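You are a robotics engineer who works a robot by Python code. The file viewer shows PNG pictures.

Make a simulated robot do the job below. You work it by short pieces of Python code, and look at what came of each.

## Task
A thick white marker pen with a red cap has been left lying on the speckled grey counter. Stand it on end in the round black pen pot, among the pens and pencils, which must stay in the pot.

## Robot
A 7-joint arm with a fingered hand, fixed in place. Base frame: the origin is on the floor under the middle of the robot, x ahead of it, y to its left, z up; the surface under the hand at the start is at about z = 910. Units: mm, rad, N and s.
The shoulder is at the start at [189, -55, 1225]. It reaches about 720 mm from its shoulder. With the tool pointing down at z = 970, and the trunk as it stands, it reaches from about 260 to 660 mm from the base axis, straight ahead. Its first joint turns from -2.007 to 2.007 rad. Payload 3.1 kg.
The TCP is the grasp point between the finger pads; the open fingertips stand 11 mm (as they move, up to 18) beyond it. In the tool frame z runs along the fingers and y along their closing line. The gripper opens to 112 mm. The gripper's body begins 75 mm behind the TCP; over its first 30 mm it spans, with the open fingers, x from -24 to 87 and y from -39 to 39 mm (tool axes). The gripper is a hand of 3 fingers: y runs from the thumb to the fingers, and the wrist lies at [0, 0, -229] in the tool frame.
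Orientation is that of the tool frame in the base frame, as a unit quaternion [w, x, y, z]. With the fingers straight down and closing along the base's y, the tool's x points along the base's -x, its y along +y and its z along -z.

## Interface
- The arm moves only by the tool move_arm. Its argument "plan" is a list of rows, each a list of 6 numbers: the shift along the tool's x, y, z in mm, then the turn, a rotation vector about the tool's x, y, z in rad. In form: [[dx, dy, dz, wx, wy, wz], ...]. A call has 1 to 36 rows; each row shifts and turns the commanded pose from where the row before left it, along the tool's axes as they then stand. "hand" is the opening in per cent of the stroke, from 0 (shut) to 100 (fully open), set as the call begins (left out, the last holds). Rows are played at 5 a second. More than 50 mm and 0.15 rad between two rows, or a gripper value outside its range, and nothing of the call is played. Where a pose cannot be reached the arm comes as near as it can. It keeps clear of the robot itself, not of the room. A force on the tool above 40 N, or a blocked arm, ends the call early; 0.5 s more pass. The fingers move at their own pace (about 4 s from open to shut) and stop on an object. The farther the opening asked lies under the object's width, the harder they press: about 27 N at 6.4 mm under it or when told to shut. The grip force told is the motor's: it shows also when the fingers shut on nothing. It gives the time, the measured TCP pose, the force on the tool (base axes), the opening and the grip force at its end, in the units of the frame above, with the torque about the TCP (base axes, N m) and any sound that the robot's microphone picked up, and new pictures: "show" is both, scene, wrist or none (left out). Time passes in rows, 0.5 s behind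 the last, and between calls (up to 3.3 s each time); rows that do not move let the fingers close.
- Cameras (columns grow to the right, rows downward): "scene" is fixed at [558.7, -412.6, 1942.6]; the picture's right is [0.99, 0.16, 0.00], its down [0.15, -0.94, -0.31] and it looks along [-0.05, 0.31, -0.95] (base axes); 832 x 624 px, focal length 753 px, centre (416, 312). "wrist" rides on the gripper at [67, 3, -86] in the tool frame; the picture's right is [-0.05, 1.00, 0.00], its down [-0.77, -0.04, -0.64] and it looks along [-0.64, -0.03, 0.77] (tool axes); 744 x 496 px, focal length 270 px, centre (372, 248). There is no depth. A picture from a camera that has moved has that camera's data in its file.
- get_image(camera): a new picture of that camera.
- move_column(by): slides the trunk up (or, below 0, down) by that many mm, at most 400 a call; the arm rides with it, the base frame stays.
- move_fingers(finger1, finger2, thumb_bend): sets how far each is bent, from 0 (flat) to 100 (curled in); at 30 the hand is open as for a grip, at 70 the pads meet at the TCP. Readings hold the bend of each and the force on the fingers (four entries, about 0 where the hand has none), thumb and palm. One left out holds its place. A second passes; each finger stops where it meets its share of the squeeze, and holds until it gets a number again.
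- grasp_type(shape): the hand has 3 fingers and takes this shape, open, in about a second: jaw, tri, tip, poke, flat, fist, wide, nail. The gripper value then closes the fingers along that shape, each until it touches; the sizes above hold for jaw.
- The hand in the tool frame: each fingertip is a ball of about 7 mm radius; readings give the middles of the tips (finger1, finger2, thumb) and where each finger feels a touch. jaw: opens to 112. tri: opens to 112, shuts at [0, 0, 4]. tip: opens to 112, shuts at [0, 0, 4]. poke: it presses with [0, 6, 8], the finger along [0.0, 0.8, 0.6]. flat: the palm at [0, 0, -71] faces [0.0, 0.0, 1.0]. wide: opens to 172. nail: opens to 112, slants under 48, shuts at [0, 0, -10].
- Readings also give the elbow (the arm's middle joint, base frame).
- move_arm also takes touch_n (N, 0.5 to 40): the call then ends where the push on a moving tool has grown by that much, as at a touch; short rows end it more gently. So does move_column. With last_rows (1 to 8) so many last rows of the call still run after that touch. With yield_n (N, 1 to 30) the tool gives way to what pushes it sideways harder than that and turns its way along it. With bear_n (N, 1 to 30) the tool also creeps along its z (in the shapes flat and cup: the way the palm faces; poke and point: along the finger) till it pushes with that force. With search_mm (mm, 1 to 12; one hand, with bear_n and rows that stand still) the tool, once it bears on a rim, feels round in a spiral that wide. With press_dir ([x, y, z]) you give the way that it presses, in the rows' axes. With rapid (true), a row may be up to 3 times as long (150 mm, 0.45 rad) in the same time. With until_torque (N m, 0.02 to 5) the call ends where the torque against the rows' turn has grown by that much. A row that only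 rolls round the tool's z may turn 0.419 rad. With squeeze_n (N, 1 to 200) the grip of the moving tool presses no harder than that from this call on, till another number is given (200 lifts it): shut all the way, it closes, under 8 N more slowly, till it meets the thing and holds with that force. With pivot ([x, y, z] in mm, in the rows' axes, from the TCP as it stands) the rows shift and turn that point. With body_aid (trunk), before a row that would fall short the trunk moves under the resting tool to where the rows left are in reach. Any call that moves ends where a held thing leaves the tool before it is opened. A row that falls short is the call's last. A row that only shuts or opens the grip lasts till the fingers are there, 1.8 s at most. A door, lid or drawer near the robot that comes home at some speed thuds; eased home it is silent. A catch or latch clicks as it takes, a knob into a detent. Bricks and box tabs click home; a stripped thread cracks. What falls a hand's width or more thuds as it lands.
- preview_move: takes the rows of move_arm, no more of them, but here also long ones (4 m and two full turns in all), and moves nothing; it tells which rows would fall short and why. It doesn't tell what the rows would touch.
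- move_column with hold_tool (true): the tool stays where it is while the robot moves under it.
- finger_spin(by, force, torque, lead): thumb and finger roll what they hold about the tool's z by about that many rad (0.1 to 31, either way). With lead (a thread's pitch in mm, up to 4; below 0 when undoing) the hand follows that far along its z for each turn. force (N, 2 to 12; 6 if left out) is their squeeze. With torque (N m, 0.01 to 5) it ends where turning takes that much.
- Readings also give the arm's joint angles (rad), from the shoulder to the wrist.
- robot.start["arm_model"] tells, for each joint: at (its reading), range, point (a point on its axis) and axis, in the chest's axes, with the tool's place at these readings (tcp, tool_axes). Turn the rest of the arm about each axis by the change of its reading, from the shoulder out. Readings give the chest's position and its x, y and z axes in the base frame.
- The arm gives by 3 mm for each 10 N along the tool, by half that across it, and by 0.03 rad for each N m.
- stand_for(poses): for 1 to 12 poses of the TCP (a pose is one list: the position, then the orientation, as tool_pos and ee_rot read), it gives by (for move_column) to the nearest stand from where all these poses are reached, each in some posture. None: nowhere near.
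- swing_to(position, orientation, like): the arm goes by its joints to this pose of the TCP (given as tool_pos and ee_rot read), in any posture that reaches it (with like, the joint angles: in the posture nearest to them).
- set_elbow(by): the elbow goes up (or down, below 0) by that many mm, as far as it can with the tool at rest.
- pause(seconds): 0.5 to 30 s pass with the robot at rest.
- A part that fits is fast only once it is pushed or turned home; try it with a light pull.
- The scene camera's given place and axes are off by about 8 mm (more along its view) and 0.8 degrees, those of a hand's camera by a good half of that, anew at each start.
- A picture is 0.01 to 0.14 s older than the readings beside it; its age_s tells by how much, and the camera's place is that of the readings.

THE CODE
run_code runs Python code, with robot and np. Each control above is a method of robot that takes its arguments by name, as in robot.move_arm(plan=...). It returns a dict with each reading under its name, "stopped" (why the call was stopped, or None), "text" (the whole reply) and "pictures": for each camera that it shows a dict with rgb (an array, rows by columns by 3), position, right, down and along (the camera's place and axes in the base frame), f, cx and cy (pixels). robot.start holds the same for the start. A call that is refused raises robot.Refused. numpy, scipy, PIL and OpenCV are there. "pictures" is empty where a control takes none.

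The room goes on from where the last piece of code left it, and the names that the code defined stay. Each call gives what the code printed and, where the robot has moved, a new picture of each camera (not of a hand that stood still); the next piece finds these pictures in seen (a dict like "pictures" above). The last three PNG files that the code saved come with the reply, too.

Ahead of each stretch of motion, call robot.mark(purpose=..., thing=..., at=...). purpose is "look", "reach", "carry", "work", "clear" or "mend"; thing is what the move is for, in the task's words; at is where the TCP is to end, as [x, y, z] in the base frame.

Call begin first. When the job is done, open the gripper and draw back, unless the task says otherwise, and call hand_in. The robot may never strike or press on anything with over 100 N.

Request:
begin()

```text
The code runs in /workdir/runs/start0.
t: 0.0
tool_pos: [421.0, -28.9, 1264.5]
ee_rot: [-0.001, 0.0, 1.0, 0.0]
contact_force: [-0.3, 0.4, 0.1]
ft_torque: [0.01, -0.02, 0.02]
grip_width: 111.9
grasp_force: 0.0
shape: jaw
bend: [30.0, 30.0, 30.0]
finger forces: [0.0, 0.1, 0.1, 0.1, 0.0, 0.1]
fingertips: [[9.7, 62.6, 5.7], [-10.0, 62.2, 4.6], [0.1, -63.3, 4.5]]
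joint angles: [0.403, -0.513, -0.127, 1.796, 0.0, 1.473, -1.461]
elbow: [192.3, -55.4, 1481.6]
trunk travel left (down, up): [-822.0, 168.0]
chest position: [1.6, 0.4, 1244.4]
chest axes: [[1.0, 0.0, -0.0011], [0.0, 1.0, -0.0005], [0.0011, 0.0005, 1.0]]
at 0 s; pictures: scene, wrist
```

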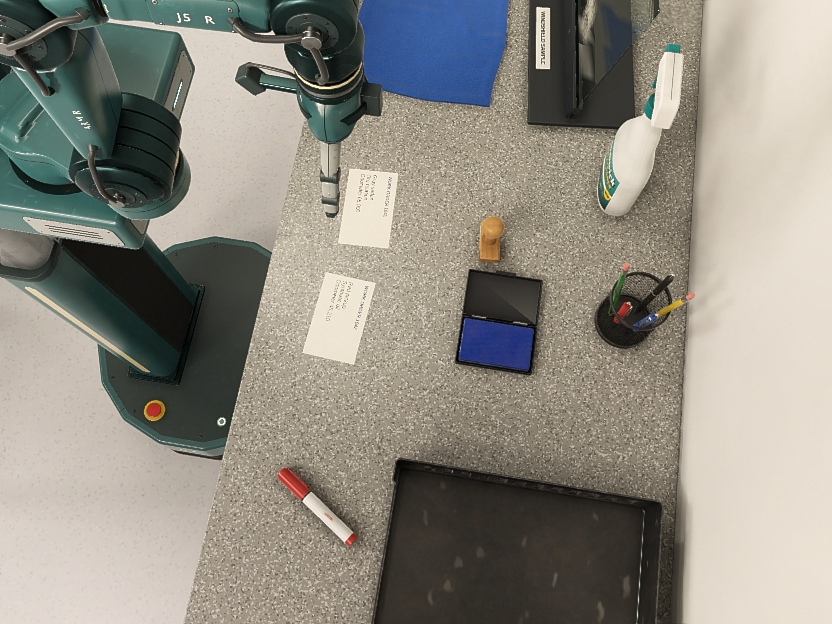

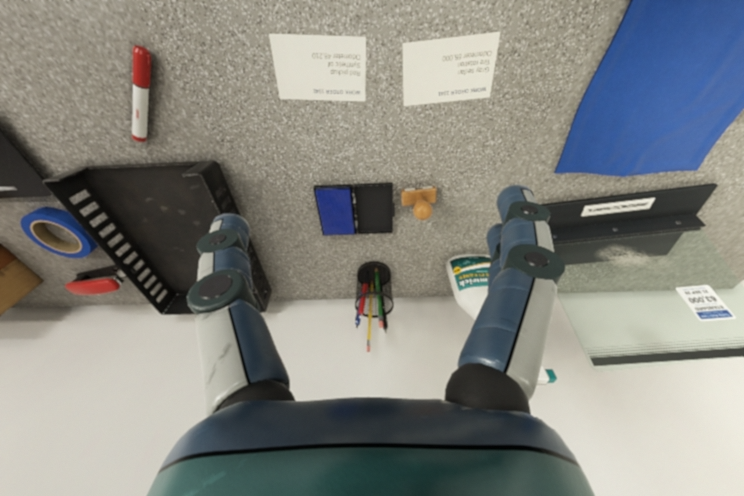

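```python
from PIL import Image
import json
S=robot.start
print({k:v for k,v in S.items() if k not in('pictures','text')})
for k,p in S['pictures'].items():
    print(k,{a:b for a,b in p.items() if a!='rgb'})
def crop(p,box,s,name):
    im=Image.fromarray(p['rgb']).crop(box); im=im.resize((im.width*s,im.height*s),Image.BICUBIC); im.save(name)
sc=S['pictures']['scene']; wr=S['pictures']['wrist']
crop(sc,(580,240,710,370),7,'a.png')
crop(sc,(260,450,380,570),7,'b.png')
crop(wr,(330,250,420,360),8,'c.png')
```

```text
{'stopped': None, 't': 0.0, 'tool_pos': [421.0, -28.9, 1264.5], 'ee_rot': [-0.001, 0.0, 1.0, 0.0], 'contact_force': [-0.3, 0.4, 0.1], 'ft_torque': [0.01, -0.02, 0.02], 'grip_width': 111.9, 'grasp_force': 0.0, 'shape': 'jaw', 'bend': [30.0, 30.0, 30.0], 'finger forces': [0.0, 0.1, 0.1, 0.1, 0.0, 0.1], 'fingertips': [[9.7, 62.6, 5.7], [-10.0, 62.2, 4.6], [0.1, -63.3, 4.5]], 'joint angles': [0.403, -0.513, -0.127, 1.796, 0.0, 1.473, -1.461], 'elbow': [192.3, -55.4, 1481.6], 'trunk travel left (down, up)': [-822.0, 168.0], 'chest position': [1.6, 0.4, 1244.4], 'chest axes': [[1.0, 0.0, -0.0011], [0.0, 1.0, -0.0005], [0.0011, 0.0005, 1.0]], 'arm_model': {'at': [0.40369, -0.51382, -0.12706, 1.79594, -0.00017, 1.47271, -1.46084], 'range': [[-1.95477, 1.95477], [-2.35619, 2.35619], [-0.31416, 2.70526], [0.03491, 2.56563], [-2.86234, 2.86234], [-2.00713, 2.00713], [-3.00197, 3.00197]], 'point': [[58.8, -0.6, -99.8], [187.4, -55.7, -19.7], [187.4, -55.7, 0.3], [190.5, -55.4, 238.1], [265.6, -47.1, 264.3], [418.4, -30.3, 249.4], [418.5, -30.2, 179.4]], 'axis': [[0.0011, 0.0005, -1.0], [0.0011, 0.0005, -1.0], [-0.1098, 0.9939, 0.0004], [-0.1098, 0.9939, 0.0004], [0.9893, 0.1094, -0.0969], [-0.1099, 0.9939, 0.0003], [0.0011, 0.0005, -1.0]], 'slides': [False, False, False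, False, False, False, False], 'tcp': [418.7, -30.1, 20.6], 'tool_axes': [[-1.0, 0.0, -0.0011], [0.0, 1.0, 0.0005], [0.0011, 0.0005, -1.0]]}}
scene {'position': array([ 558.7, -412.6, 1942.6]), 'right': array([0.9874, 0.1581, 0.    ]), 'down': array([ 0.1503, -0.9389, -0.3096]), 'along': array([-0.0489,  0.3057, -0.9509]), 'f': 752.7, 'cx': 416.0, 'cy': 312.0, 'age_s': 0.035}
wrist {'position': array([ 353.3,  -24.7, 1350.8]), 'right': array([ 0.0468,  0.9989, -0.0015]), 'down': array([ 0.7716, -0.0352,  0.6351]), 'along': array([ 0.6344, -0.0308, -0.7724]), 'f': 269.7, 'cx': 372.0, 'cy': 248.0, 'age_s': 0.022}
at 0 s; pictures: a.png, b.png, c.png
```

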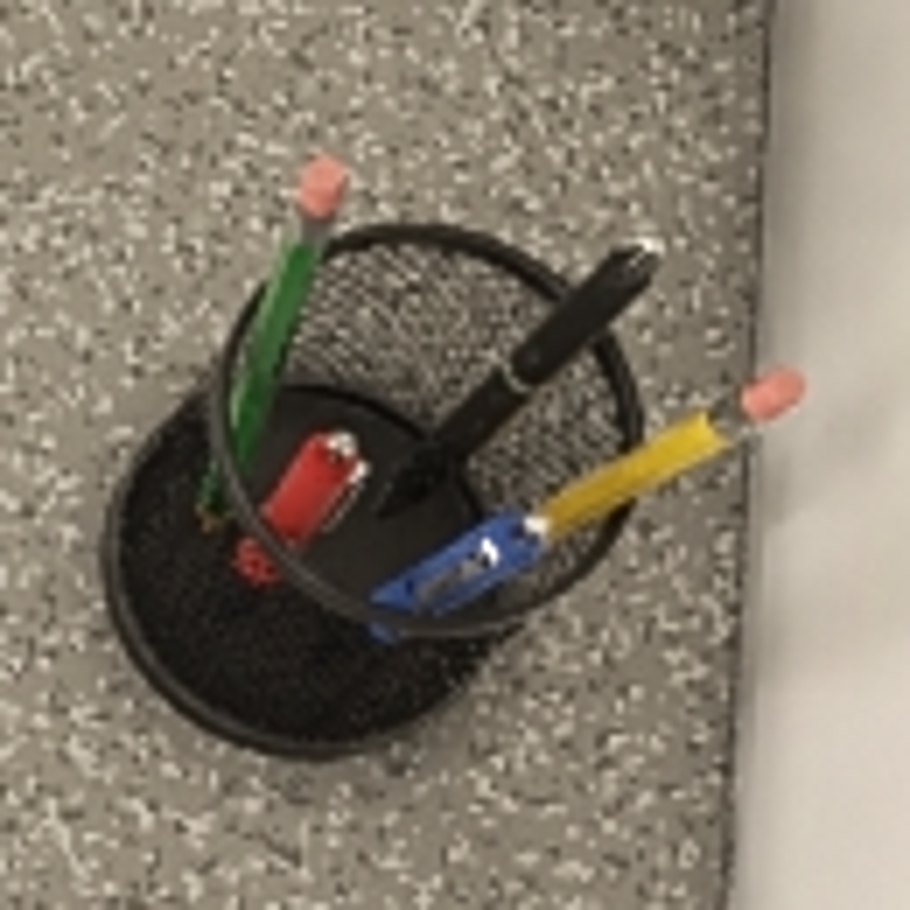

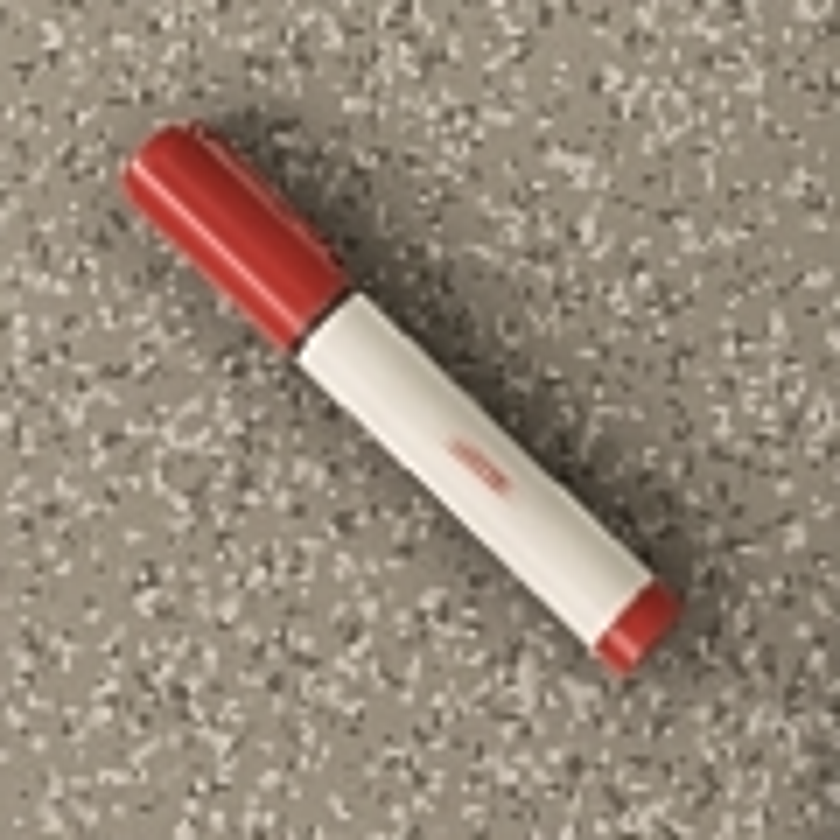

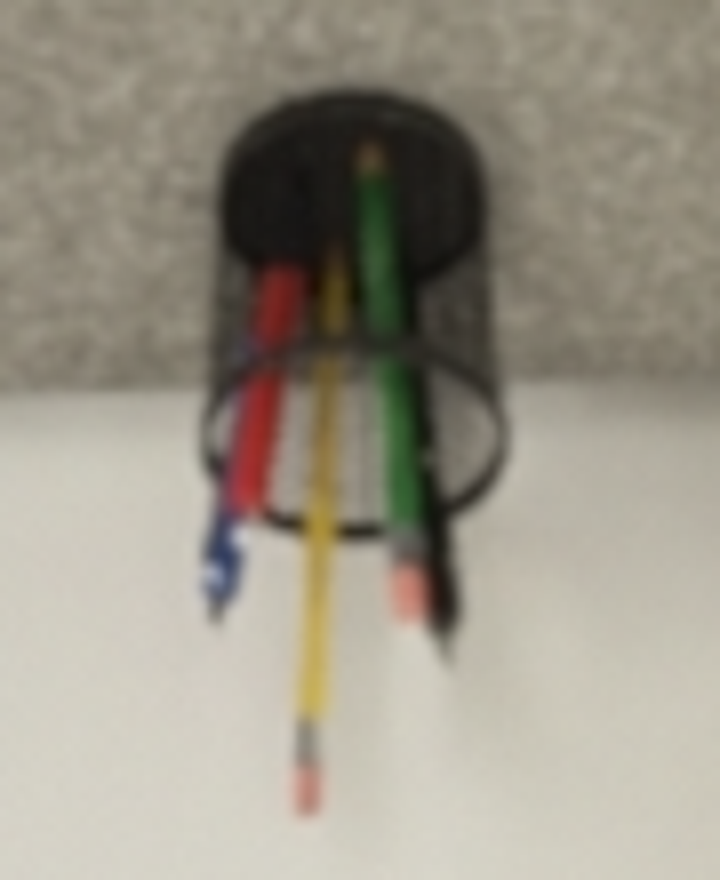

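```python
from scipy.spatial.transform import Rotation as Rot, Slerp
np.set_printoptions(precision=3,suppress=True)
def ray(p,u,v):
    d=np.array(p['along'])+np.array(p['right'])*(u-p['cx'])/p['f']+np.array(p['down'])*(v-p['cy'])/p['f']
    return np.array(p['position']),d/np.linalg.norm(d)
def onz(p,u,v,z):
    o,d=ray(p,u,v); return o+d*(z-o[2])/d[2]
def proj(p,X):
    d=np.array(X)-p['position']; z=d@p['along']
    return np.stack([p['cx']+p['f']*(d@p['right'])/z,p['cy']+p['f']*(d@p['down'])/z],-1)
def tri(*obs):
    A=np.zeros((3,3));b=np.zeros(3);rs=[]
    for p,u,v in obs:
        o,d=ray(p,u,v);M=np.eye(3)-np.outer(d,d);A+=M;b+=M@o;rs.append((o,M))
    X=np.linalg.solve(A,b); return X,[round(float(np.linalg.norm(M@(X-o))),1) for o,M in rs]
A=lambda x,y:(sc,580+x/7,240+y/7)
B=lambda x,y:(sc,260+x/7,450+y/7)
C=lambda x,y:(wr,330+x/8,250+y/8)
for n,a,c in [('green top',(325,175),(410,610)),('green tip',(207,522),(370,145)),('yellow top',(795,385),(307,808)),('black top',(650,247),(445,655)),('blue top',(540,525),(215,615)),('red top',(342,447),(248,515)),('rim c',(428,430),(355,435)),('base c',(300,570),(355,195))]:
    print(n,*tri(A(*a),C(*c)))
print('cap end',*tri(B(150,148),(wr,141.5,45)), onz(*B(150,148),919),onz(wr,141.5,45,919))
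print('tail end',*tri(B(653,640),(wr,139,141.5)), onz(*B(653,640),919),onz(wr,139,141.5,919))
for n,a,c in [('paper',(303,352),(269,34)),('p',(354,365),(280,99)),('p',(326,272),(366,36)),('p',(375,284),(366,102)),('p',(339,243),(402,42)),('p',(390,248),(404,106)),('p',(349,169),(500,32)),('p',(398,173),(491,97))]:
    print(n,*tri((sc,*a),(wr,*c)),onz(sc,*a,910),onz(wr,*c,910))
for z in (1000,1010,1020):
    print([onz(*A(*q),z) for q in [(215,400),(640,440),(410,228),(450,632)]])
print([onz(*A(*q),912) for q in [(103,560),(310,755),(300,385)]])
print('wall',onz(sc,690,240,910),onz(sc,675,560,910),onz(wr,340,299,910))
print('edge',onz(sc,185,622,910),onz(sc,300,140,910))
print('tray',onz(sc,397,459,980),onz(sc,374,622,980),onz(sc,662,503,980), tri((sc,397,459),(wr,217,161)),tri((sc,662,503),(wr,263,312)))
print('spray',tri((sc,672,46),(wr,553,377)),onz(sc,615,200,910))
crop(wr,(100,30,190,160),7,'c.png')
```

```text
green top [ 763.144  -28.782 1069.785] [1.0, 1.0]
green tip [784.187 -36.101 899.409] [0.5, 0.5]
yellow top [ 847.563  -55.634 1068.574] [0.3, 0.3]
black top [ 830.26   -20.236 1037.794] [0.3, 0.3]
blue top [ 813.964  -76.814 1035.703] [0.1, 0.1]
red top [ 778.42   -66.188 1032.328] [0.0, 0.0]
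rim c [805.817 -42.035 986.664] [0.8, 0.8]
base c [804.877 -42.092 898.031] [1.5, 1.5]
cap end [ 359.344 -332.13   902.587] [1.2, 1.2] [ 363.666 -333.115  919.   ] [ 358.011 -321.296  919.   ]
tail end [ 476.296 -405.517  909.614] [2.1, 2.1] [ 475.113 -406.388  919.   ] [ 475.533 -396.489  919.   ]
paper [ 354.521 -161.604  896.788] [0.3, 0.3] [ 356.795 -164.877  910.   ] [ 354.78  -157.502  910.   ]
p [ 430.578 -168.122  894.776] [0.9, 0.9] [ 431.683 -172.081  910.   ] [ 428.74  -162.935  910.   ]
p [362.548 -34.065 892.664] [0.5, 0.5] [365.373 -40.543 910.   ] [362.603 -33.489 910.   ]
p [439.667 -40.152 893.516] [2.5, 2.5] [439.68  -47.639 910.   ] [438.468 -38.114 910.   ]
p [372.003  14.626 892.578] [0.5, 0.5] [375.48    7.814 910.   ] [370.912  12.872 910.   ]
p [449.983  19.211 892.399] [0.1, 0.1] [451.722  11.877 910.   ] [446.36   17.611 910.   ]
p [365.801 140.72  896.068] [2.1, 2.1] [367.309 131.435 910.   ] [366.59 137.44 910.  ]
p [442.089 146.225 896.134] [2.2, 2.2] [442.851 136.561 910.   ] [440.412 143.104 910.   ]
[array([ 761.79 ,  -48.315, 1000.   ]), array([ 841.686,  -43.621, 1000.   ]), array([ 795.891,   -7.566, 1000.   ]), array([ 808.722,  -87.221, 1000.   ])]
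[array([ 759.635,  -52.18 , 1010.   ]), array([ 838.683,  -47.536, 1010.   ]), array([ 793.374,  -11.863, 1010.   ]), array([ 806.07 ,  -90.672, 1010.   ])]
[array([ 757.481,  -56.044, 1020.   ]), array([ 835.681,  -51.45 , 1020.   ]), array([ 790.858,  -16.16 , 1020.   ]), array([ 803.417,  -94.124, 1020.   ])]
[array([760.822, -52.655, 912.   ]), array([805.762, -87.382, 912.   ]), array([797.883,  -8.231, 912.   ])]
wall [890.643  95.205 910.   ] [ 892.515 -362.827  910.   ] [ 876.991 -130.131  910.   ]
edge [ 280.993 -536.605  910.   ] [282.51  169.173 910.   ]
tray [ 516.373 -299.961  980.   ] [ 521.126 -492.764  980.   ] [ 850.384 -301.215  980.   ] (array([ 513.912, -291.706,  912.029]), [0.6, 0.6]) (array([ 854.401, -300.6  ,  962.471]), [1.8, 1.8])
spray (array([ 776.435,  230.409, 1159.042]), [0.5, 0.5]) [775.285 143.401 910.   ]
at 0 s; pictures: c.png
```

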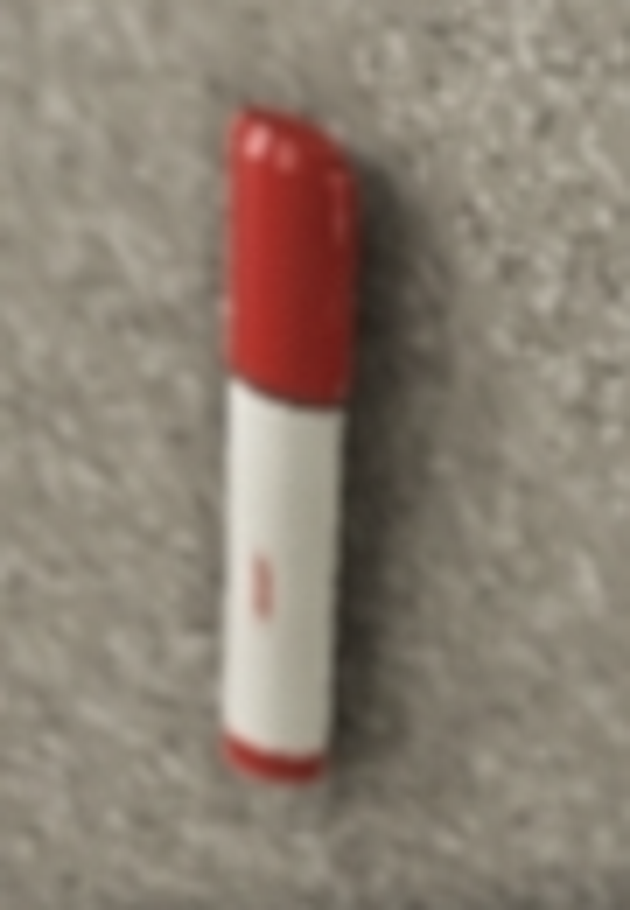

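```python
def q2R(q): return Rot.from_quat([q[1],q[2],q[3],q[0]]).as_matrix()
def R2q(R):
    q=Rot.from_matrix(R).as_quat(); return [float(q[3]),float(q[0]),float(q[1]),float(q[2])]
def pose(r): return np.array(r['tool_pos'],float),q2R(r['ee_rot'])
def rows_from(p,R,poses):
    out=[]
    for p2,R2 in poses:
        out.append([float(x) for x in np.r_[R.T@(p2-p),Rot.from_matrix(R.T@R2).as_rotvec()]]); p,R=p2,R2
    return out
def ease(n,a=0.25):
    t=(np.arange(n)+0.5)/n; v=np.minimum(1,np.minimum(t,1-t)/a); return np.cumsum(v)/v.sum()
def line(p,R,p2,R2,n,a=0.25):
    w=Rot.from_matrix(R.T@R2).as_rotvec()
    return [(p+(p2-p)*s,R@Rot.from_rotvec(w*s).as_matrix()) for s in ease(n,a)]
def chk(rows):
    r=np.array(rows); print(len(r),'rows; max',np.linalg.norm(r[:,:3],axis=1).max().round(1),np.linalg.norm(r[:,3:],axis=1).max().round(3))
Z=np.array([0,0,1.])
def Rpick(d,al):
    d=np.array([d[0],d[1],0.]);d/=np.linalg.norm(d)
    z=d*np.sin(al)-Z*np.cos(al); x=-d*np.cos(al)-Z*np.sin(al); return np.c_[x,np.cross(z,x),z]
def Rplace(az,be):
    d=np.array([np.cos(az),np.sin(az),0]); z=d*np.cos(be)-Z*np.sin(be); x=d*np.sin(be)+Z*np.cos(be); return np.c_[x,np.cross(z,x),z]
rad=np.radians
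cap=np.array([360,-328,918.]);tail=np.array([475,-402,917.]);d=(tail-cap)/np.linalg.norm(tail-cap)
Rg=Rpick(d,rad(20)); pg=cap+20*d-Rg[:,2]*8
print(pg,Rg)
for az in (-10,0,15,30):
  for be in (20,30):
    Rp=Rplace(rad(az),rad(be))
    print(az,be,robot.stand_for(poses=[list(pg)+R2q(Rg),[795,-35,1030]+R2q(Rp),[795,-35,1220]+R2q(Rp)])['text'])
p0,R0=pose(S)
pre=pg-Rg[:,2]*80
rows=rows_from(p0,R0,line(p0,R0,pre,Rg,14)+line(pre,Rg,pg,Rg,4));chk(rows)
print(robot.preview_move(plan=rows))
crop(wr,(170,170,590,430),3,'a.png')
crop(sc,(220,20,400,230),5,'b.png')
```

```text
[ 374.517 -337.342  925.371] [[-0.79   0.541  0.288]
 [ 0.508  0.841 -0.185]
 [-0.342  0.    -0.94 ]]
-10 20 by: 0.0
-10 30 by: 0.0
0 20 by: 0.0
0 30 by: 0.0
15 20 by: 0.0
15 30 by: 0.0
30 20 by: 0.0
30 30 by: 0.0
18 rows; max 37.9 0.063
{'stopped': None, 'text': 'every row is in reach\nfingertips at the last pose, as now bent (base frame): [[401.0, -282.0, 917.0], [417.0, -292.0, 924.0], [341.0, -392.0, 922.0]]', 'every row is in reach': '', 'fingertips at the last pose, as now bent (base frame)': [[401.0, -282.0, 917.0], [417.0, -292.0, 924.0], [341.0, -392.0, 922.0]], 'pictures': {}}
at 0 s; pictures: scene, wrist, a.png, b.png
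```

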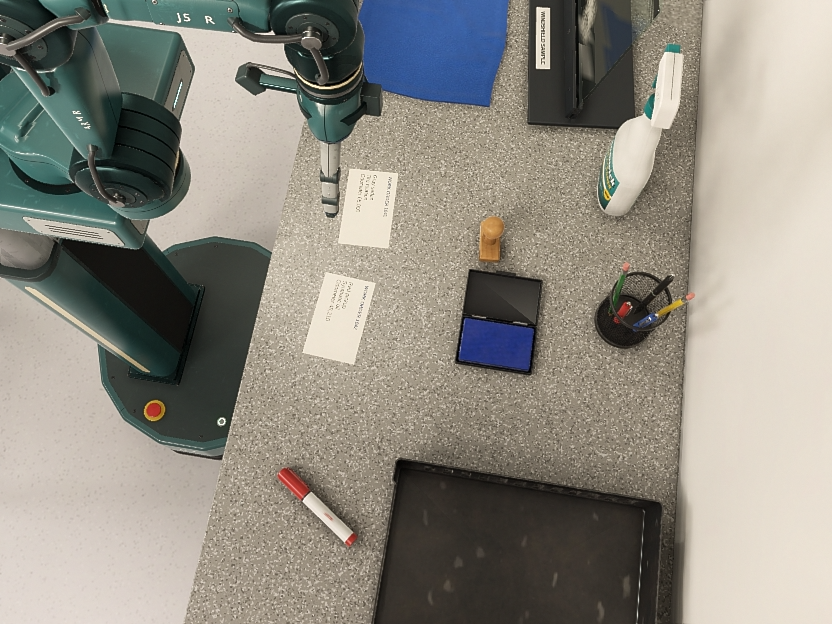

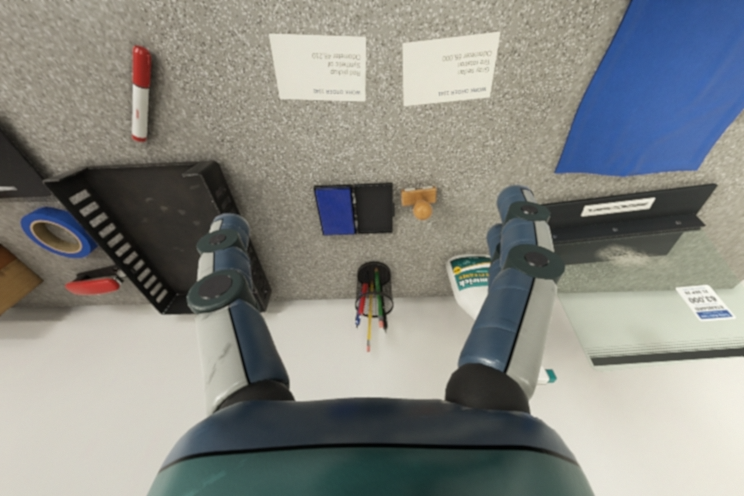

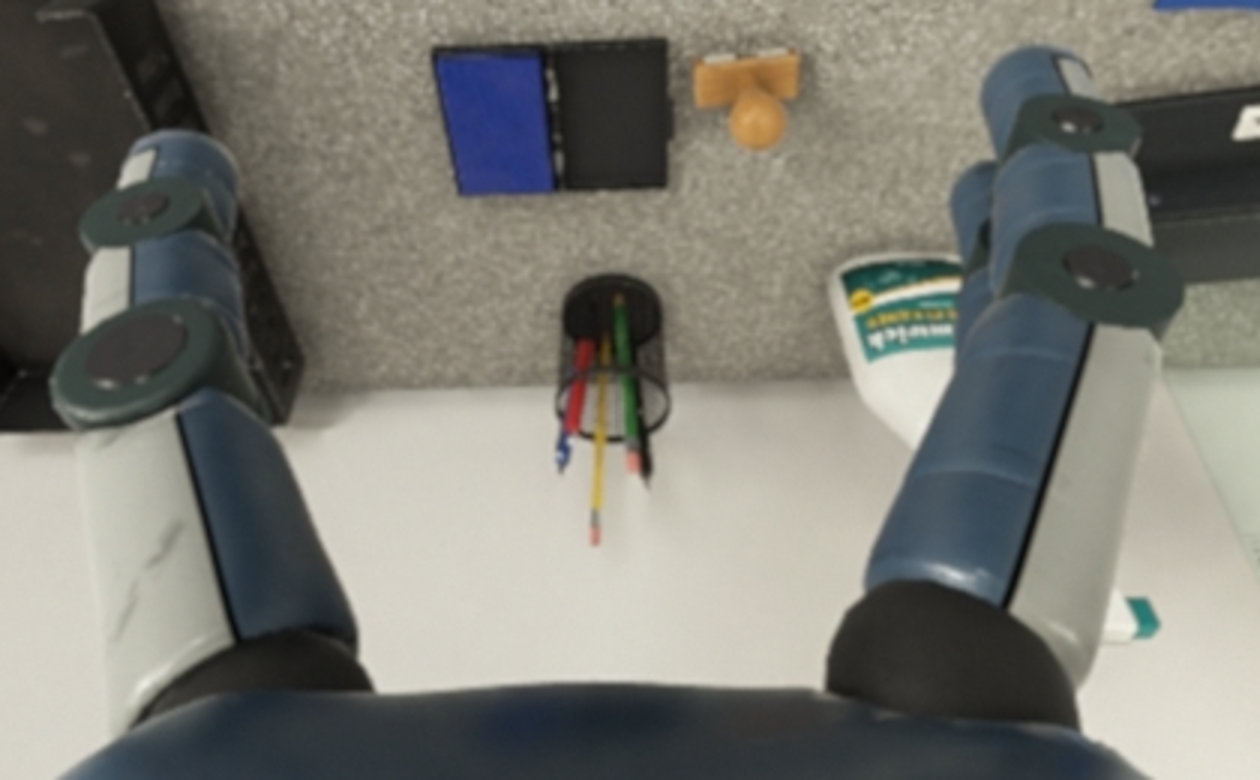

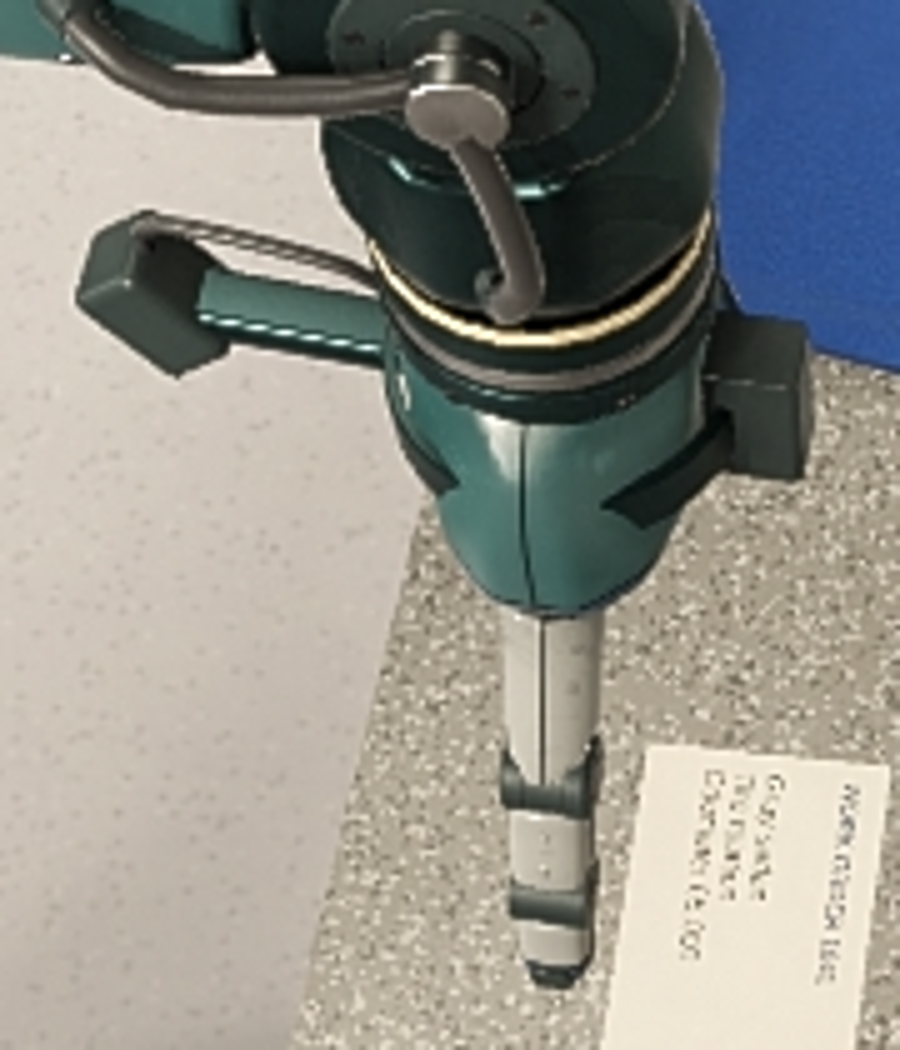

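```python
Rz=lambda a:Rot.from_rotvec([0,0,a]).as_matrix()
def carry(p,az0,be0,pe,az1,be1,n,c1=None,c2=None):
    c1=p+np.array([0,0,170.]) if c1 is None else c1
    c2=pe+np.array([-200,-90,10.]) if c2 is None else c2
    out=[]
    for s in ease(n,0.2):
        P=(1-s)**3*p+3*s*(1-s)**2*c1+3*s*s*(1-s)*c2+s**3*pe
        u=np.clip((s-0.06)/0.9,0,1); u=0.5*u+0.5*u*u*(3-2*u)
        out.append((P,Rplace(az0+(az1-az0)*u,be0+(be1-be0)*u)@Rz(-np.pi*(1-u))))
    return out
az0=np.arctan2(d[1],d[0])
print(np.abs(Rplace(az0,rad(70))@Rz(-np.pi)-Rg).max())
for az,be in [(0,20),(0,30),(-10,25),(25,25),(30,30)]:
    Rp=Rplace(rad(az),rad(be))
    ps=[(pre,Rg),(pg,Rg)]+carry(pg,az0,rad(70),np.array([790,-38,1215.]),rad(az),rad(be),24)+[(np.array([800,-38,1120.]),Rp),(np.array([800,-38,1025.]),Rp)]
    rows=rows_from(p0,R0,ps)
    print(az,be,robot.preview_move(plan=rows)['text'])
```

```text
1.1102230246251565e-16
0 20 every row is in reach
fingertips at the last pose, as now bent (base frame): [[808.0, -101.0, 1034.0], [801.0, -101.0, 1015.0], [803.0, 24.0, 1024.0]]
0 30 every row is in reach
fingertips at the last pose, as now bent (base frame): [[809.0, -100.0, 1032.0], [799.0, -100.0, 1015.0], [803.0, 25.0, 1024.0]]
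-10 25 every row is in reach
fingertips at the last pose, as now bent (base frame): [[797.0, -101.0, 1033.0], [789.0, -100.0, 1015.0], [814.0, 23.0, 1024.0]]
25 25 every row is in reach
fingertips at the last pose, as now bent (base frame): [[834.0, -91.0, 1033.0], [826.0, -95.0, 1015.0], [776.0, 20.0, 1024.0]]
30 30 every row is in reach
fingertips at the last pose, as now bent (base frame): [[839.0, -88.0, 1032.0], [830.0, -93.0, 1015.0], [771.0, 18.0, 1024.0]]
at 0 s; pictures: scene, wrist
```

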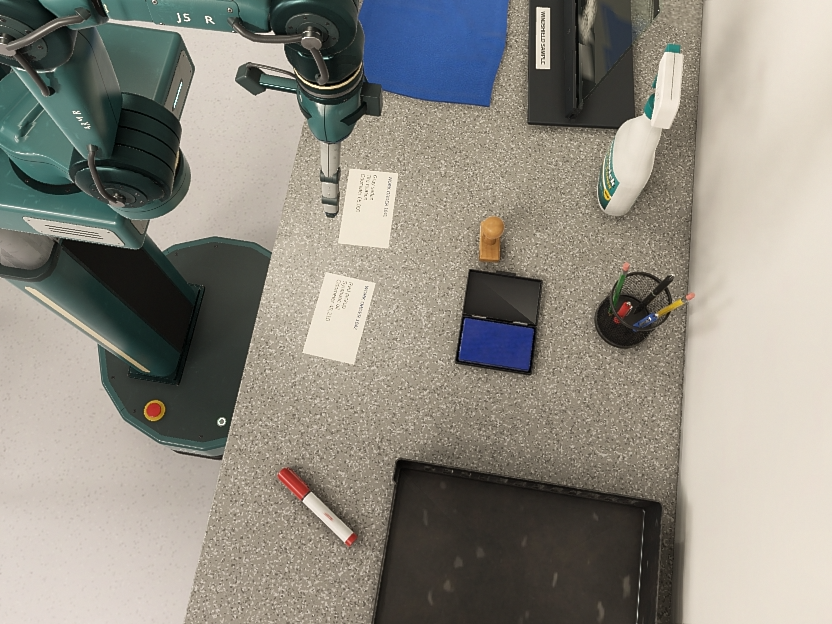

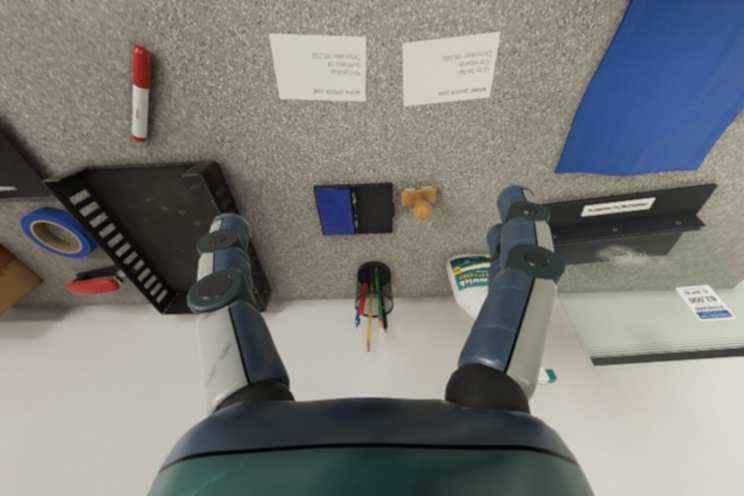

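```python
pre=pg-Rg[:,2]*60
robot.mark(purpose='reach',thing='white marker pen with a red cap',at=[float(x) for x in pg])
rows=rows_from(p0,R0,line(p0,R0,pre,Rg,15));chk(rows)
r1=robot.move_arm(plan=rows,hand=38)
print(r1['text'],pre)
```

```text
15 rows; max 36.9 0.059
t: 4.0
tool_pos: [358.3, -325.8, 981.5]
ee_rot: [0.167, 0.279, 0.944, -0.05]
contact_force: [0.8, -0.7, 0.5]
ft_torque: [0.02, 0.0, 0.03]
grip_width: 42.8
grasp_force: 0.0
shape: jaw
bend: [55.0, 55.0, 55.0]
finger forces: [0.0, 0.0, 0.0, 0.1, 0.0, 0.1]
fingertips: [[9.9, 27.0, 3.9], [-10.3, 26.4, 3.7], [0.7, -28.6, 3.9]]
joint angles: [1.607, -1.065, 0.695, 2.149, 0.236, -0.054, -1.777]
elbow: [205.7, -232.8, 1402.0]
joints allow a turn about the tool's z of: [6.283, -1.571]
trunk travel left (down, up): [-822.0, 168.0]
chest position: [0.3, -1.8, 1244.0]
chest axes: [[1.0, 0.0, -0.0002], [0.0, 1.0, 0.0011], [0.0002, -0.0011, 1.0]] [ 357.26  -326.237  981.753]
at 4 s; pictures: scene, wrist
```

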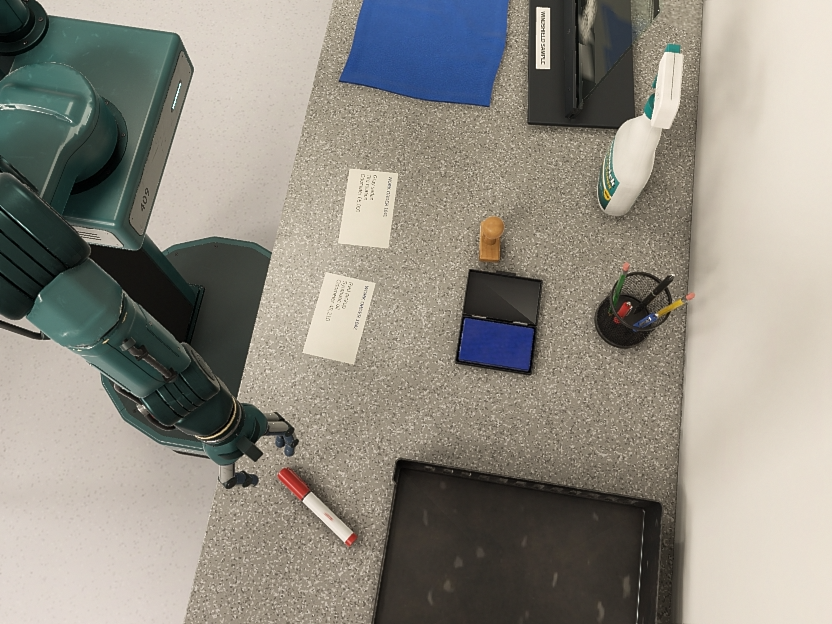

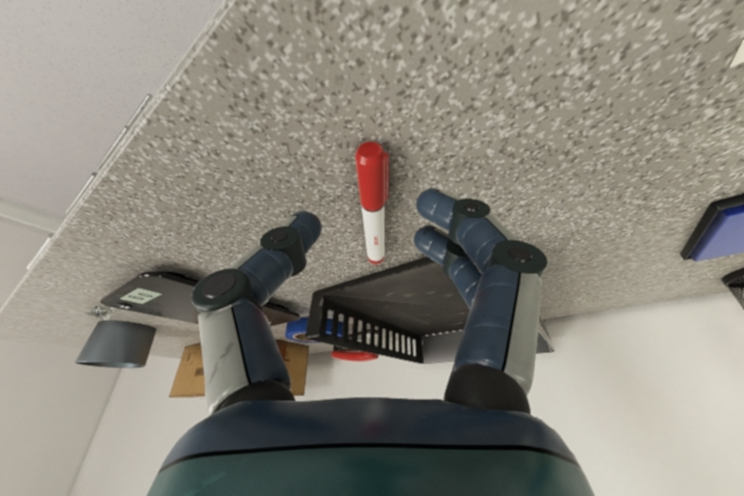

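```python
import cv2
sc1=seen['scene'];wr1=seen['wrist']
print({a:b for a,b in wr1.items() if a!='rgb'})
crop(wr1,(270,125,480,285),6,'a.png')
crop(sc1,(200,390,370,560),6,'b.png')
def ortho(p,x0,x1,y0,y1,z,res=1.0):
    xs=np.arange(x0,x1,res);ys=np.arange(y1,y0,-res)
    X,Y=np.meshgrid(xs,ys);P=np.stack([X,Y,np.full_like(X,z)],-1).astype(float)
    uv=proj(p,P).astype(np.float32)
    bad=((P-p['position'])@p['along'])<1; uv[bad]=-10
    return cv2.remap(p['rgb'],uv[...,0]-0.5,uv[...,1]-0.5,cv2.INTER_CUBIC),uv
ims=[ortho(p,270,650,-520,-100,910.)[0] for p in (sc,wr,wr1)]
Image.fromarray(np.hstack(ims)).save('c.png')
```

```text
{'position': array([ 278.4, -272.5, 1040.2]), 'right': array([0.58 , 0.815, 0.016]), 'down': array([ 0.406, -0.306,  0.861]), 'along': array([ 0.707, -0.492, -0.508]), 'f': 269.7, 'cx': 372.0, 'cy': 248.0, 'age_s': 0.024}
at 4 s; pictures: a.png, b.png, c.png
```

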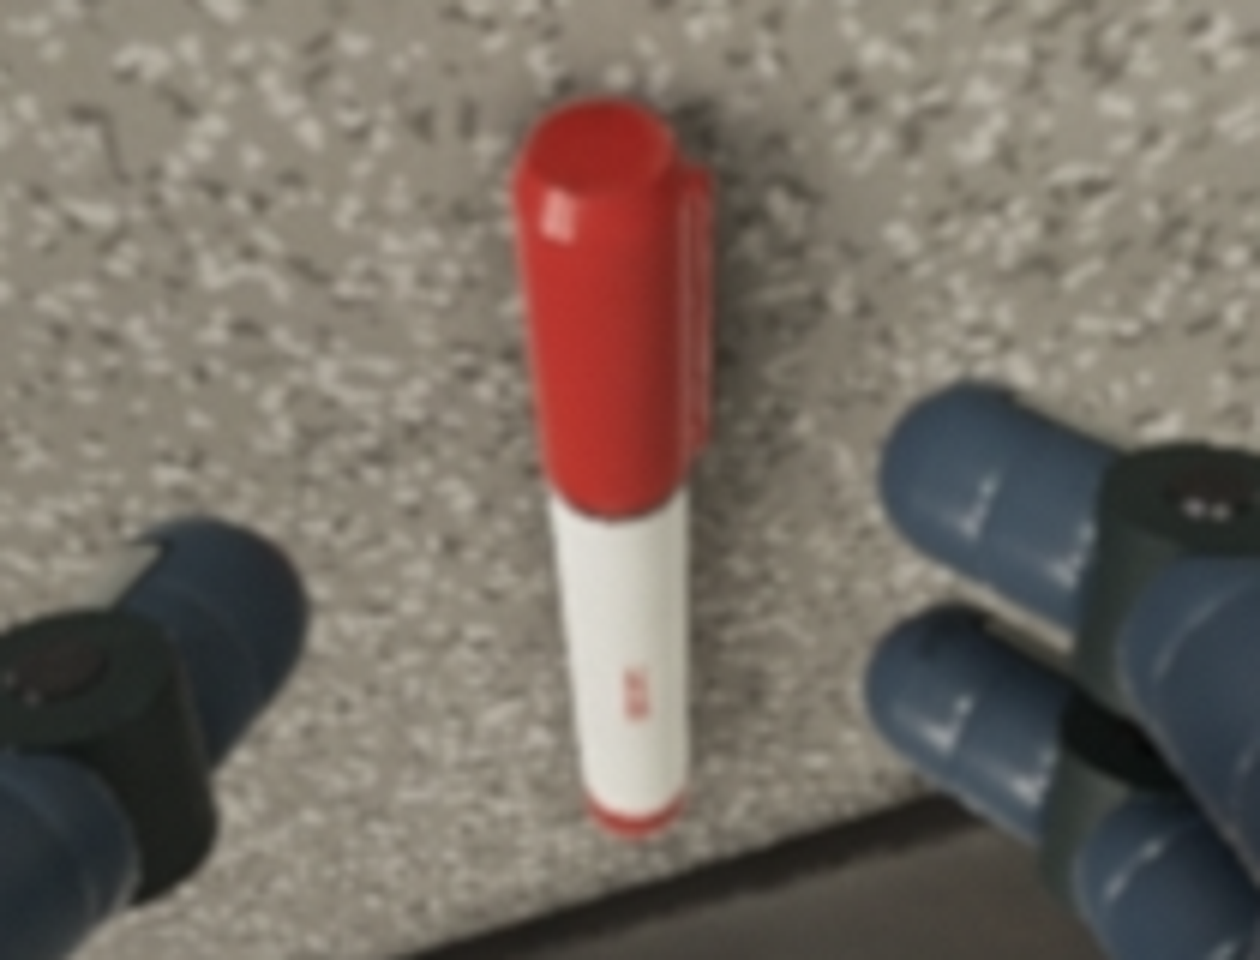

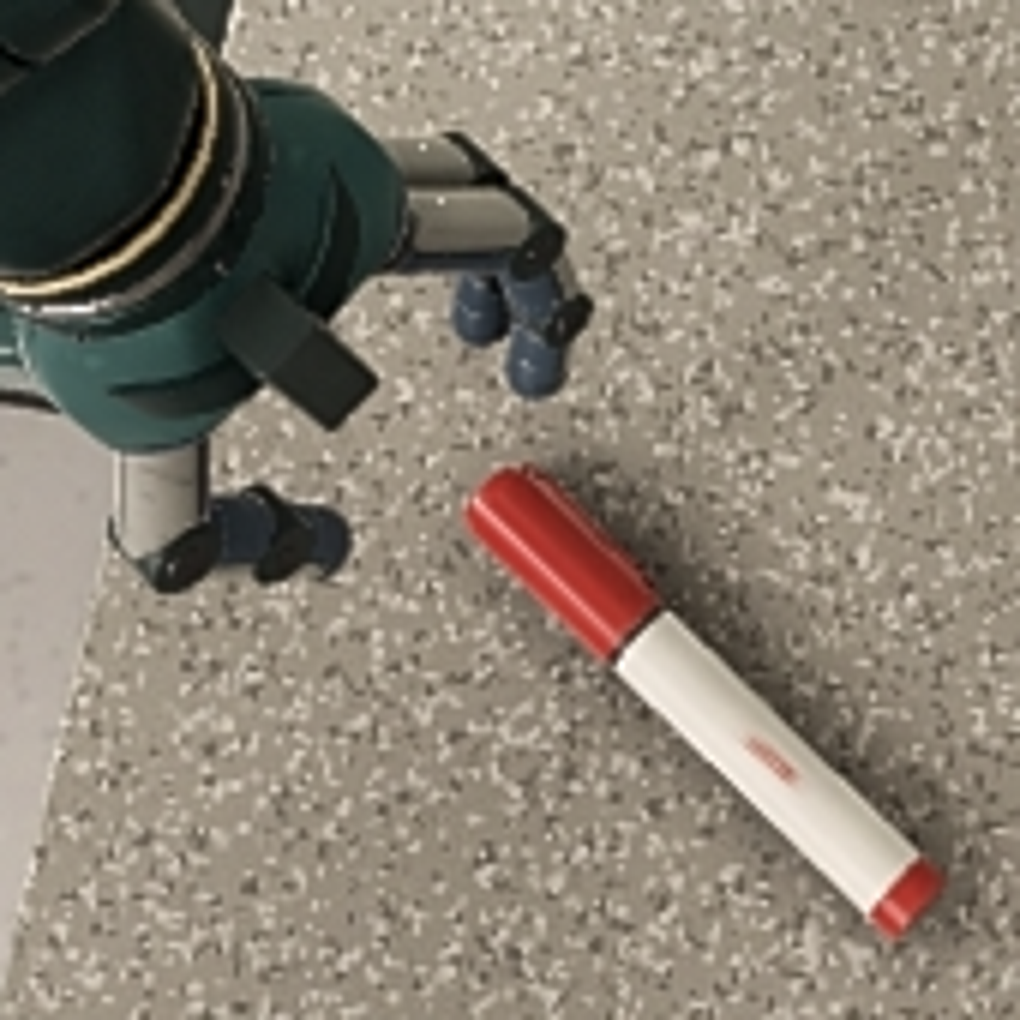

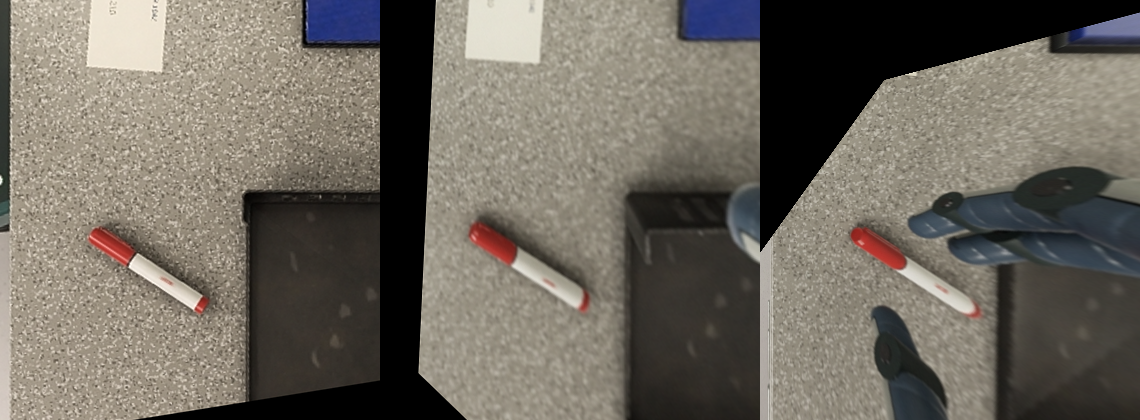

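```python
from scipy.optimize import least_squares
def bp(im):
    g=cv2.cvtColor(im,cv2.COLOR_RGB2GRAY).astype(np.float32)
    return cv2.GaussianBlur(g,(0,0),1.2)-cv2.GaussianBlur(g,(0,0),5)
def countermask(im):
    b=cv2.GaussianBlur(im,(0,0),3).astype(float);g=b.mean(-1)
    return (g>95)&(g<185)&(np.abs(b[...,0]-b[...,1])<15)&(b[...,0]-b[...,2]>3)&(b[...,0]-b[...,2]<35)
def match(pa,pb,z=910.,box=(270,890,-560,300),h=18,s=16,thr=0.55,step=22):
    ia,ua=ortho(pa,*box,z);ib,ub=ortho(pb,*box,z);ga,gb=bp(ia),bp(ib);ma,mb=countermask(ia),countermask(ib)
    out=[]
    for y in range(h+s,ga.shape[0]-h-s,step):
        for x in range(h+s,ga.shape[1]-h-s,step):
            if not(ma[y-h:y+h+1,x-h:x+h+1].all() and mb[y-h:y+h+1,x-h:x+h+1].all()):continue
            c=cv2.matchTemplate(ga[y-h-s:y+h+s+1,x-h-s:x+h+s+1],gb[y-h:y+h+1,x-h:x+h+1],cv2.TM_CCOEFF_NORMED)
            j,i=np.unravel_index(c.argmax(),c.shape)
            if c.max()<thr or min(i,j)==0 or max(i,j)>=2*s:continue
            dx=0.5*(c[j,i-1]-c[j,i+1])/(c[j,i-1]-2*c[j,i]+c[j,i+1]);dy=0.5*(c[j-1,i]-c[j+1,i])/(c[j-1,i]-2*c[j,i]+c[j+1,i])
            Pa=np.array([box[0]+x+i-s+dx,box[3]-(y+j-s+dy),z]);Pb=np.array([box[0]+x,box[3]-y,z])
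            out.append(np.r_[proj(pa,Pa),proj(pb,Pb),Pb[:2],(Pa-Pb)[:2],c.max()])
    return np.array(out)
m0=match(sc,wr);m1=match(sc,wr1)
print(len(m0),len(m1));print(m0[::8,4:]);print(m1[::4,4:])
def fix(p,e):
    R=np.c_[p['right'],p['down'],p['along']];U,_,V=np.linalg.svd(R);R=U@V
    R2=R@Rot.from_rotvec(e[3:6]).as_matrix();q=dict(p)
    q.update(position=p['position']+R@e[:3],right=R2[:,0],down=R2[:,1],along=R2[:,2]);return q
def onzv(p,uv,z):
    D=p['along']+np.outer((uv[:,0]-p['cx'])/p['f'],p['right'])+np.outer((uv[:,1]-p['cy'])/p['f'],p['down'])
    return p['position']+D*((z-p['position'][2])/D[:,2])[:,None]
p1,R1=pose(r1)
tips1=p1+np.array([[10,27.2,3.9],[-10,27.2,3.9],[0,-28.4,3.6]])@R1.T
tw=np.array([[972,472],[945,685],[218,605]])/6+[270,125]
ts=np.array([[481,318],[536,370],[320,537]])/6+[200,390]
views=[(wr,m0),(wr1,m1)]
sctips=[(tips1,ts)]
def res(x):
    s=fix(sc,x[:6]);o=[x[:3]/[6,6,10],x[3:6]/0.012,x[6:9]/4,x[9:12]/0.007,[(x[12]-910)/6]]
    for w,m in views:
        o.append(((onzv(s,m[:,:2],x[12])-onzv(fix(w,x[6:12]),m[:,2:4],x[12]))[:,:2]/1.5).ravel())
    o.append(((proj(fix(wr1,x[6:12]),tips1)-tw)/1.5).ravel())
    for T,u in sctips:o.append(((proj(s,T)-u)/0.8).ravel())
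    return np.concatenate(o)
x0=np.r_[np.zeros(12),910.]
sol=least_squares(res,x0,loss='soft_l1',x_scale=np.r_[[1]*3,[.002]*3,[1]*3,[.002]*3,1]);X=sol.x
print(X,np.sqrt(np.diag(np.linalg.inv(sol.jac.T@sol.jac))));print(np.median(np.abs(sol.fun)),sol.fun[-12:])
scf=fix(sc,X[:6]);w0f=fix(wr,X[6:12]);w1f=fix(wr1,X[6:12])
print('cap',tri((scf,260+150/7,450+148/7),(w1f,270+598/6,125+145/6)))
print('tail',tri((scf,260+653/7,450+640/7),(w1f,270+635/6,125+797/6)))
print('logo',tri((scf,260+482/7,450+467/7),(w1f,270+637/6,125+695/6),(w0f,100+262/7,30+588/7)))
```

```text
296 58
[[ 436.     244.       2.691   -4.298    0.88 ]
 [ 480.     222.       3.308   -4.474    0.843]
 [ 480.     200.       3.276   -4.692    0.877]
 [ 480.     178.       3.43    -4.858    0.873]
 [ 524.     156.       4.042   -4.983    0.882]
 [ 700.     156.       7.421   -4.874    0.73 ]
 [ 634.     134.       6.295   -5.25     0.714]
 [ 546.     112.       4.659   -5.402    0.817]
 [ 722.     112.       8.202   -5.188    0.755]
 [ 744.      90.       8.23    -5.706    0.714]
 [ 524.      68.       4.186   -6.036    0.865]
 [ 810.      68.      10.587   -5.927    0.678]
 [ 700.      46.       7.947   -6.388    0.706]
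 [ 678.      24.       7.041   -6.511    0.734]
 [ 722.       2.       8.125   -6.944    0.693]
 [ 502.     -42.       3.906   -7.379    0.87 ]
 [ 722.     -64.       8.436   -8.012    0.719]
 [ 502.    -108.       4.003   -8.282    0.885]
 [ 502.    -130.       3.975   -8.549    0.851]
 [ 832.    -130.      10.883   -9.339    0.611]
 [ 766.    -152.       9.514   -9.911    0.682]
 [ 546.    -174.       4.875   -9.35     0.858]
 [ 722.    -174.       8.554   -9.929    0.712]
 [ 392.    -196.       2.172   -9.232    0.935]
 [ 568.    -196.       5.155   -9.748    0.835]
 [ 744.    -196.       9.082  -10.246    0.705]
 [ 414.    -218.       2.656   -9.687    0.891]
 [ 590.    -218.       5.568  -10.286    0.775]
 [ 766.    -218.       9.659  -10.936    0.721]
 [ 436.    -240.       2.944   -9.979    0.942]
 [ 612.    -240.       6.28   -10.55     0.773]
 [ 788.    -240.       9.905  -11.213    0.68 ]
 [ 458.    -262.       3.314  -10.381    0.887]
 [ 458.    -284.       3.363  -10.662    0.879]
 [ 348.    -394.       1.497  -11.622    0.83 ]
 [ 370.    -438.       1.838  -12.719    0.858]
 [ 392.    -460.       2.167  -13.237    0.866]]
[[ 524.    -174.      12.141    4.518    0.785]
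 [ 458.    -196.       8.218    3.387    0.868]
 [ 546.    -196.      13.649    3.527    0.821]
 [ 458.    -218.       8.278    2.312    0.851]
 [ 546.    -218.      14.067    2.176    0.827]
 [ 458.    -240.       8.566    1.086    0.835]
 [ 546.    -240.      14.477    1.19     0.809]
 [ 436.    -262.       7.552   -0.035    0.826]
 [ 370.    -284.       3.57    -1.222    0.864]
 [ 304.    -350.      -0.349   -4.951    0.678]
 [ 348.    -372.       2.521   -6.659    0.833]
 [ 304.    -416.      -0.238   -9.766    0.81 ]
 [ 326.    -438.       1.264  -11.143    0.832]
 [ 326.    -460.       1.334  -13.214    0.752]
 [ 326.    -482.       1.478  -14.796    0.74 ]]
[  5.352  -8.504 -12.99   -0.001  -0.002  -0.004   2.989   5.508  -9.116
  -0.008  -0.002  -0.005 910.351] [2.648 1.722 0.942 0.002 0.002 0.001 0.414 0.48  0.599 0.001 0.001 0.001
 0.661]
0.07988159278734959 [-0.296 -0.036  0.009  0.402  1.855  0.867  0.338  0.115  0.565  0.664
  0.758  0.623]
cap (array([ 364.638, -329.643,  919.359]), [0.4, 0.4])
tail (array([ 478.015, -403.542,  920.09 ]), [0.4, 0.4])
logo (array([ 440.918, -377.888,  927.274]), [0.2, 0.3, 0.2])
at 4 s; pictures: none, as the robot has not moved
```

```python
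cap=np.array([364.6,-329.6,919.6]);tail=np.array([478.0,-403.5,919.6]);d=(tail-cap)/np.linalg.norm(tail-cap)
Rg=Rpick(d,rad(16)); pinch=cap+20*d; pinch[2]=920.8
pg=pinch-Rg[:,2]*3.8
robot.mark(purpose='reach',thing='white marker pen with a red cap',at=[float(x) for x in pg])
rows=rows_from(p1,R1,line(p1,R1,pg,Rg,8,0.4));chk(rows)
r2=robot.move_arm(plan=rows,show='wrist')
print(r2['text'],pg)
crop(r2['pictures']['wrist'],(250,150,500,350),5,'a.png')
```

```text
8 rows; max 13.1 0.015
t: 5.9
tool_pos: [379.1, -339.7, 926.1]
ee_rot: [0.136, 0.28, 0.95, -0.036]
contact_force: [-0.3, -0.3, 1.0]
ft_torque: [0.01, 0.01, 0.01]
grip_width: 42.8
grasp_force: 0.0
shape: jaw
bend: [56.0, 55.0, 55.0]
finger forces: [0.7, 0.1, 0.0, 0.0, 0.0, 0.0]
fingertips: [[9.9, 27.0, 3.9], [-10.3, 26.4, 3.7], [0.7, -28.6, 3.9]]
touch: [[13.4, 26.6, 12.5], -, -]
joint angles: [1.559, -0.997, 0.96, 1.883, 0.197, 0.014, -1.756]
elbow: [241.5, -252.2, 1351.4]
joints allow a turn about the tool's z of: [6.283, -4.189]
trunk travel left (down, up): [-822.0, 168.0]
chest position: [0.4, -2.0, 1244.0]
chest axes: [[1.0, 0.0, -0.0003], [0.0, 1.0, 0.0012], [0.0003, -0.0012, 1.0]] [ 380.479 -339.948  924.453]
at 6 s; pictures: scene, wrist, a.png
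```

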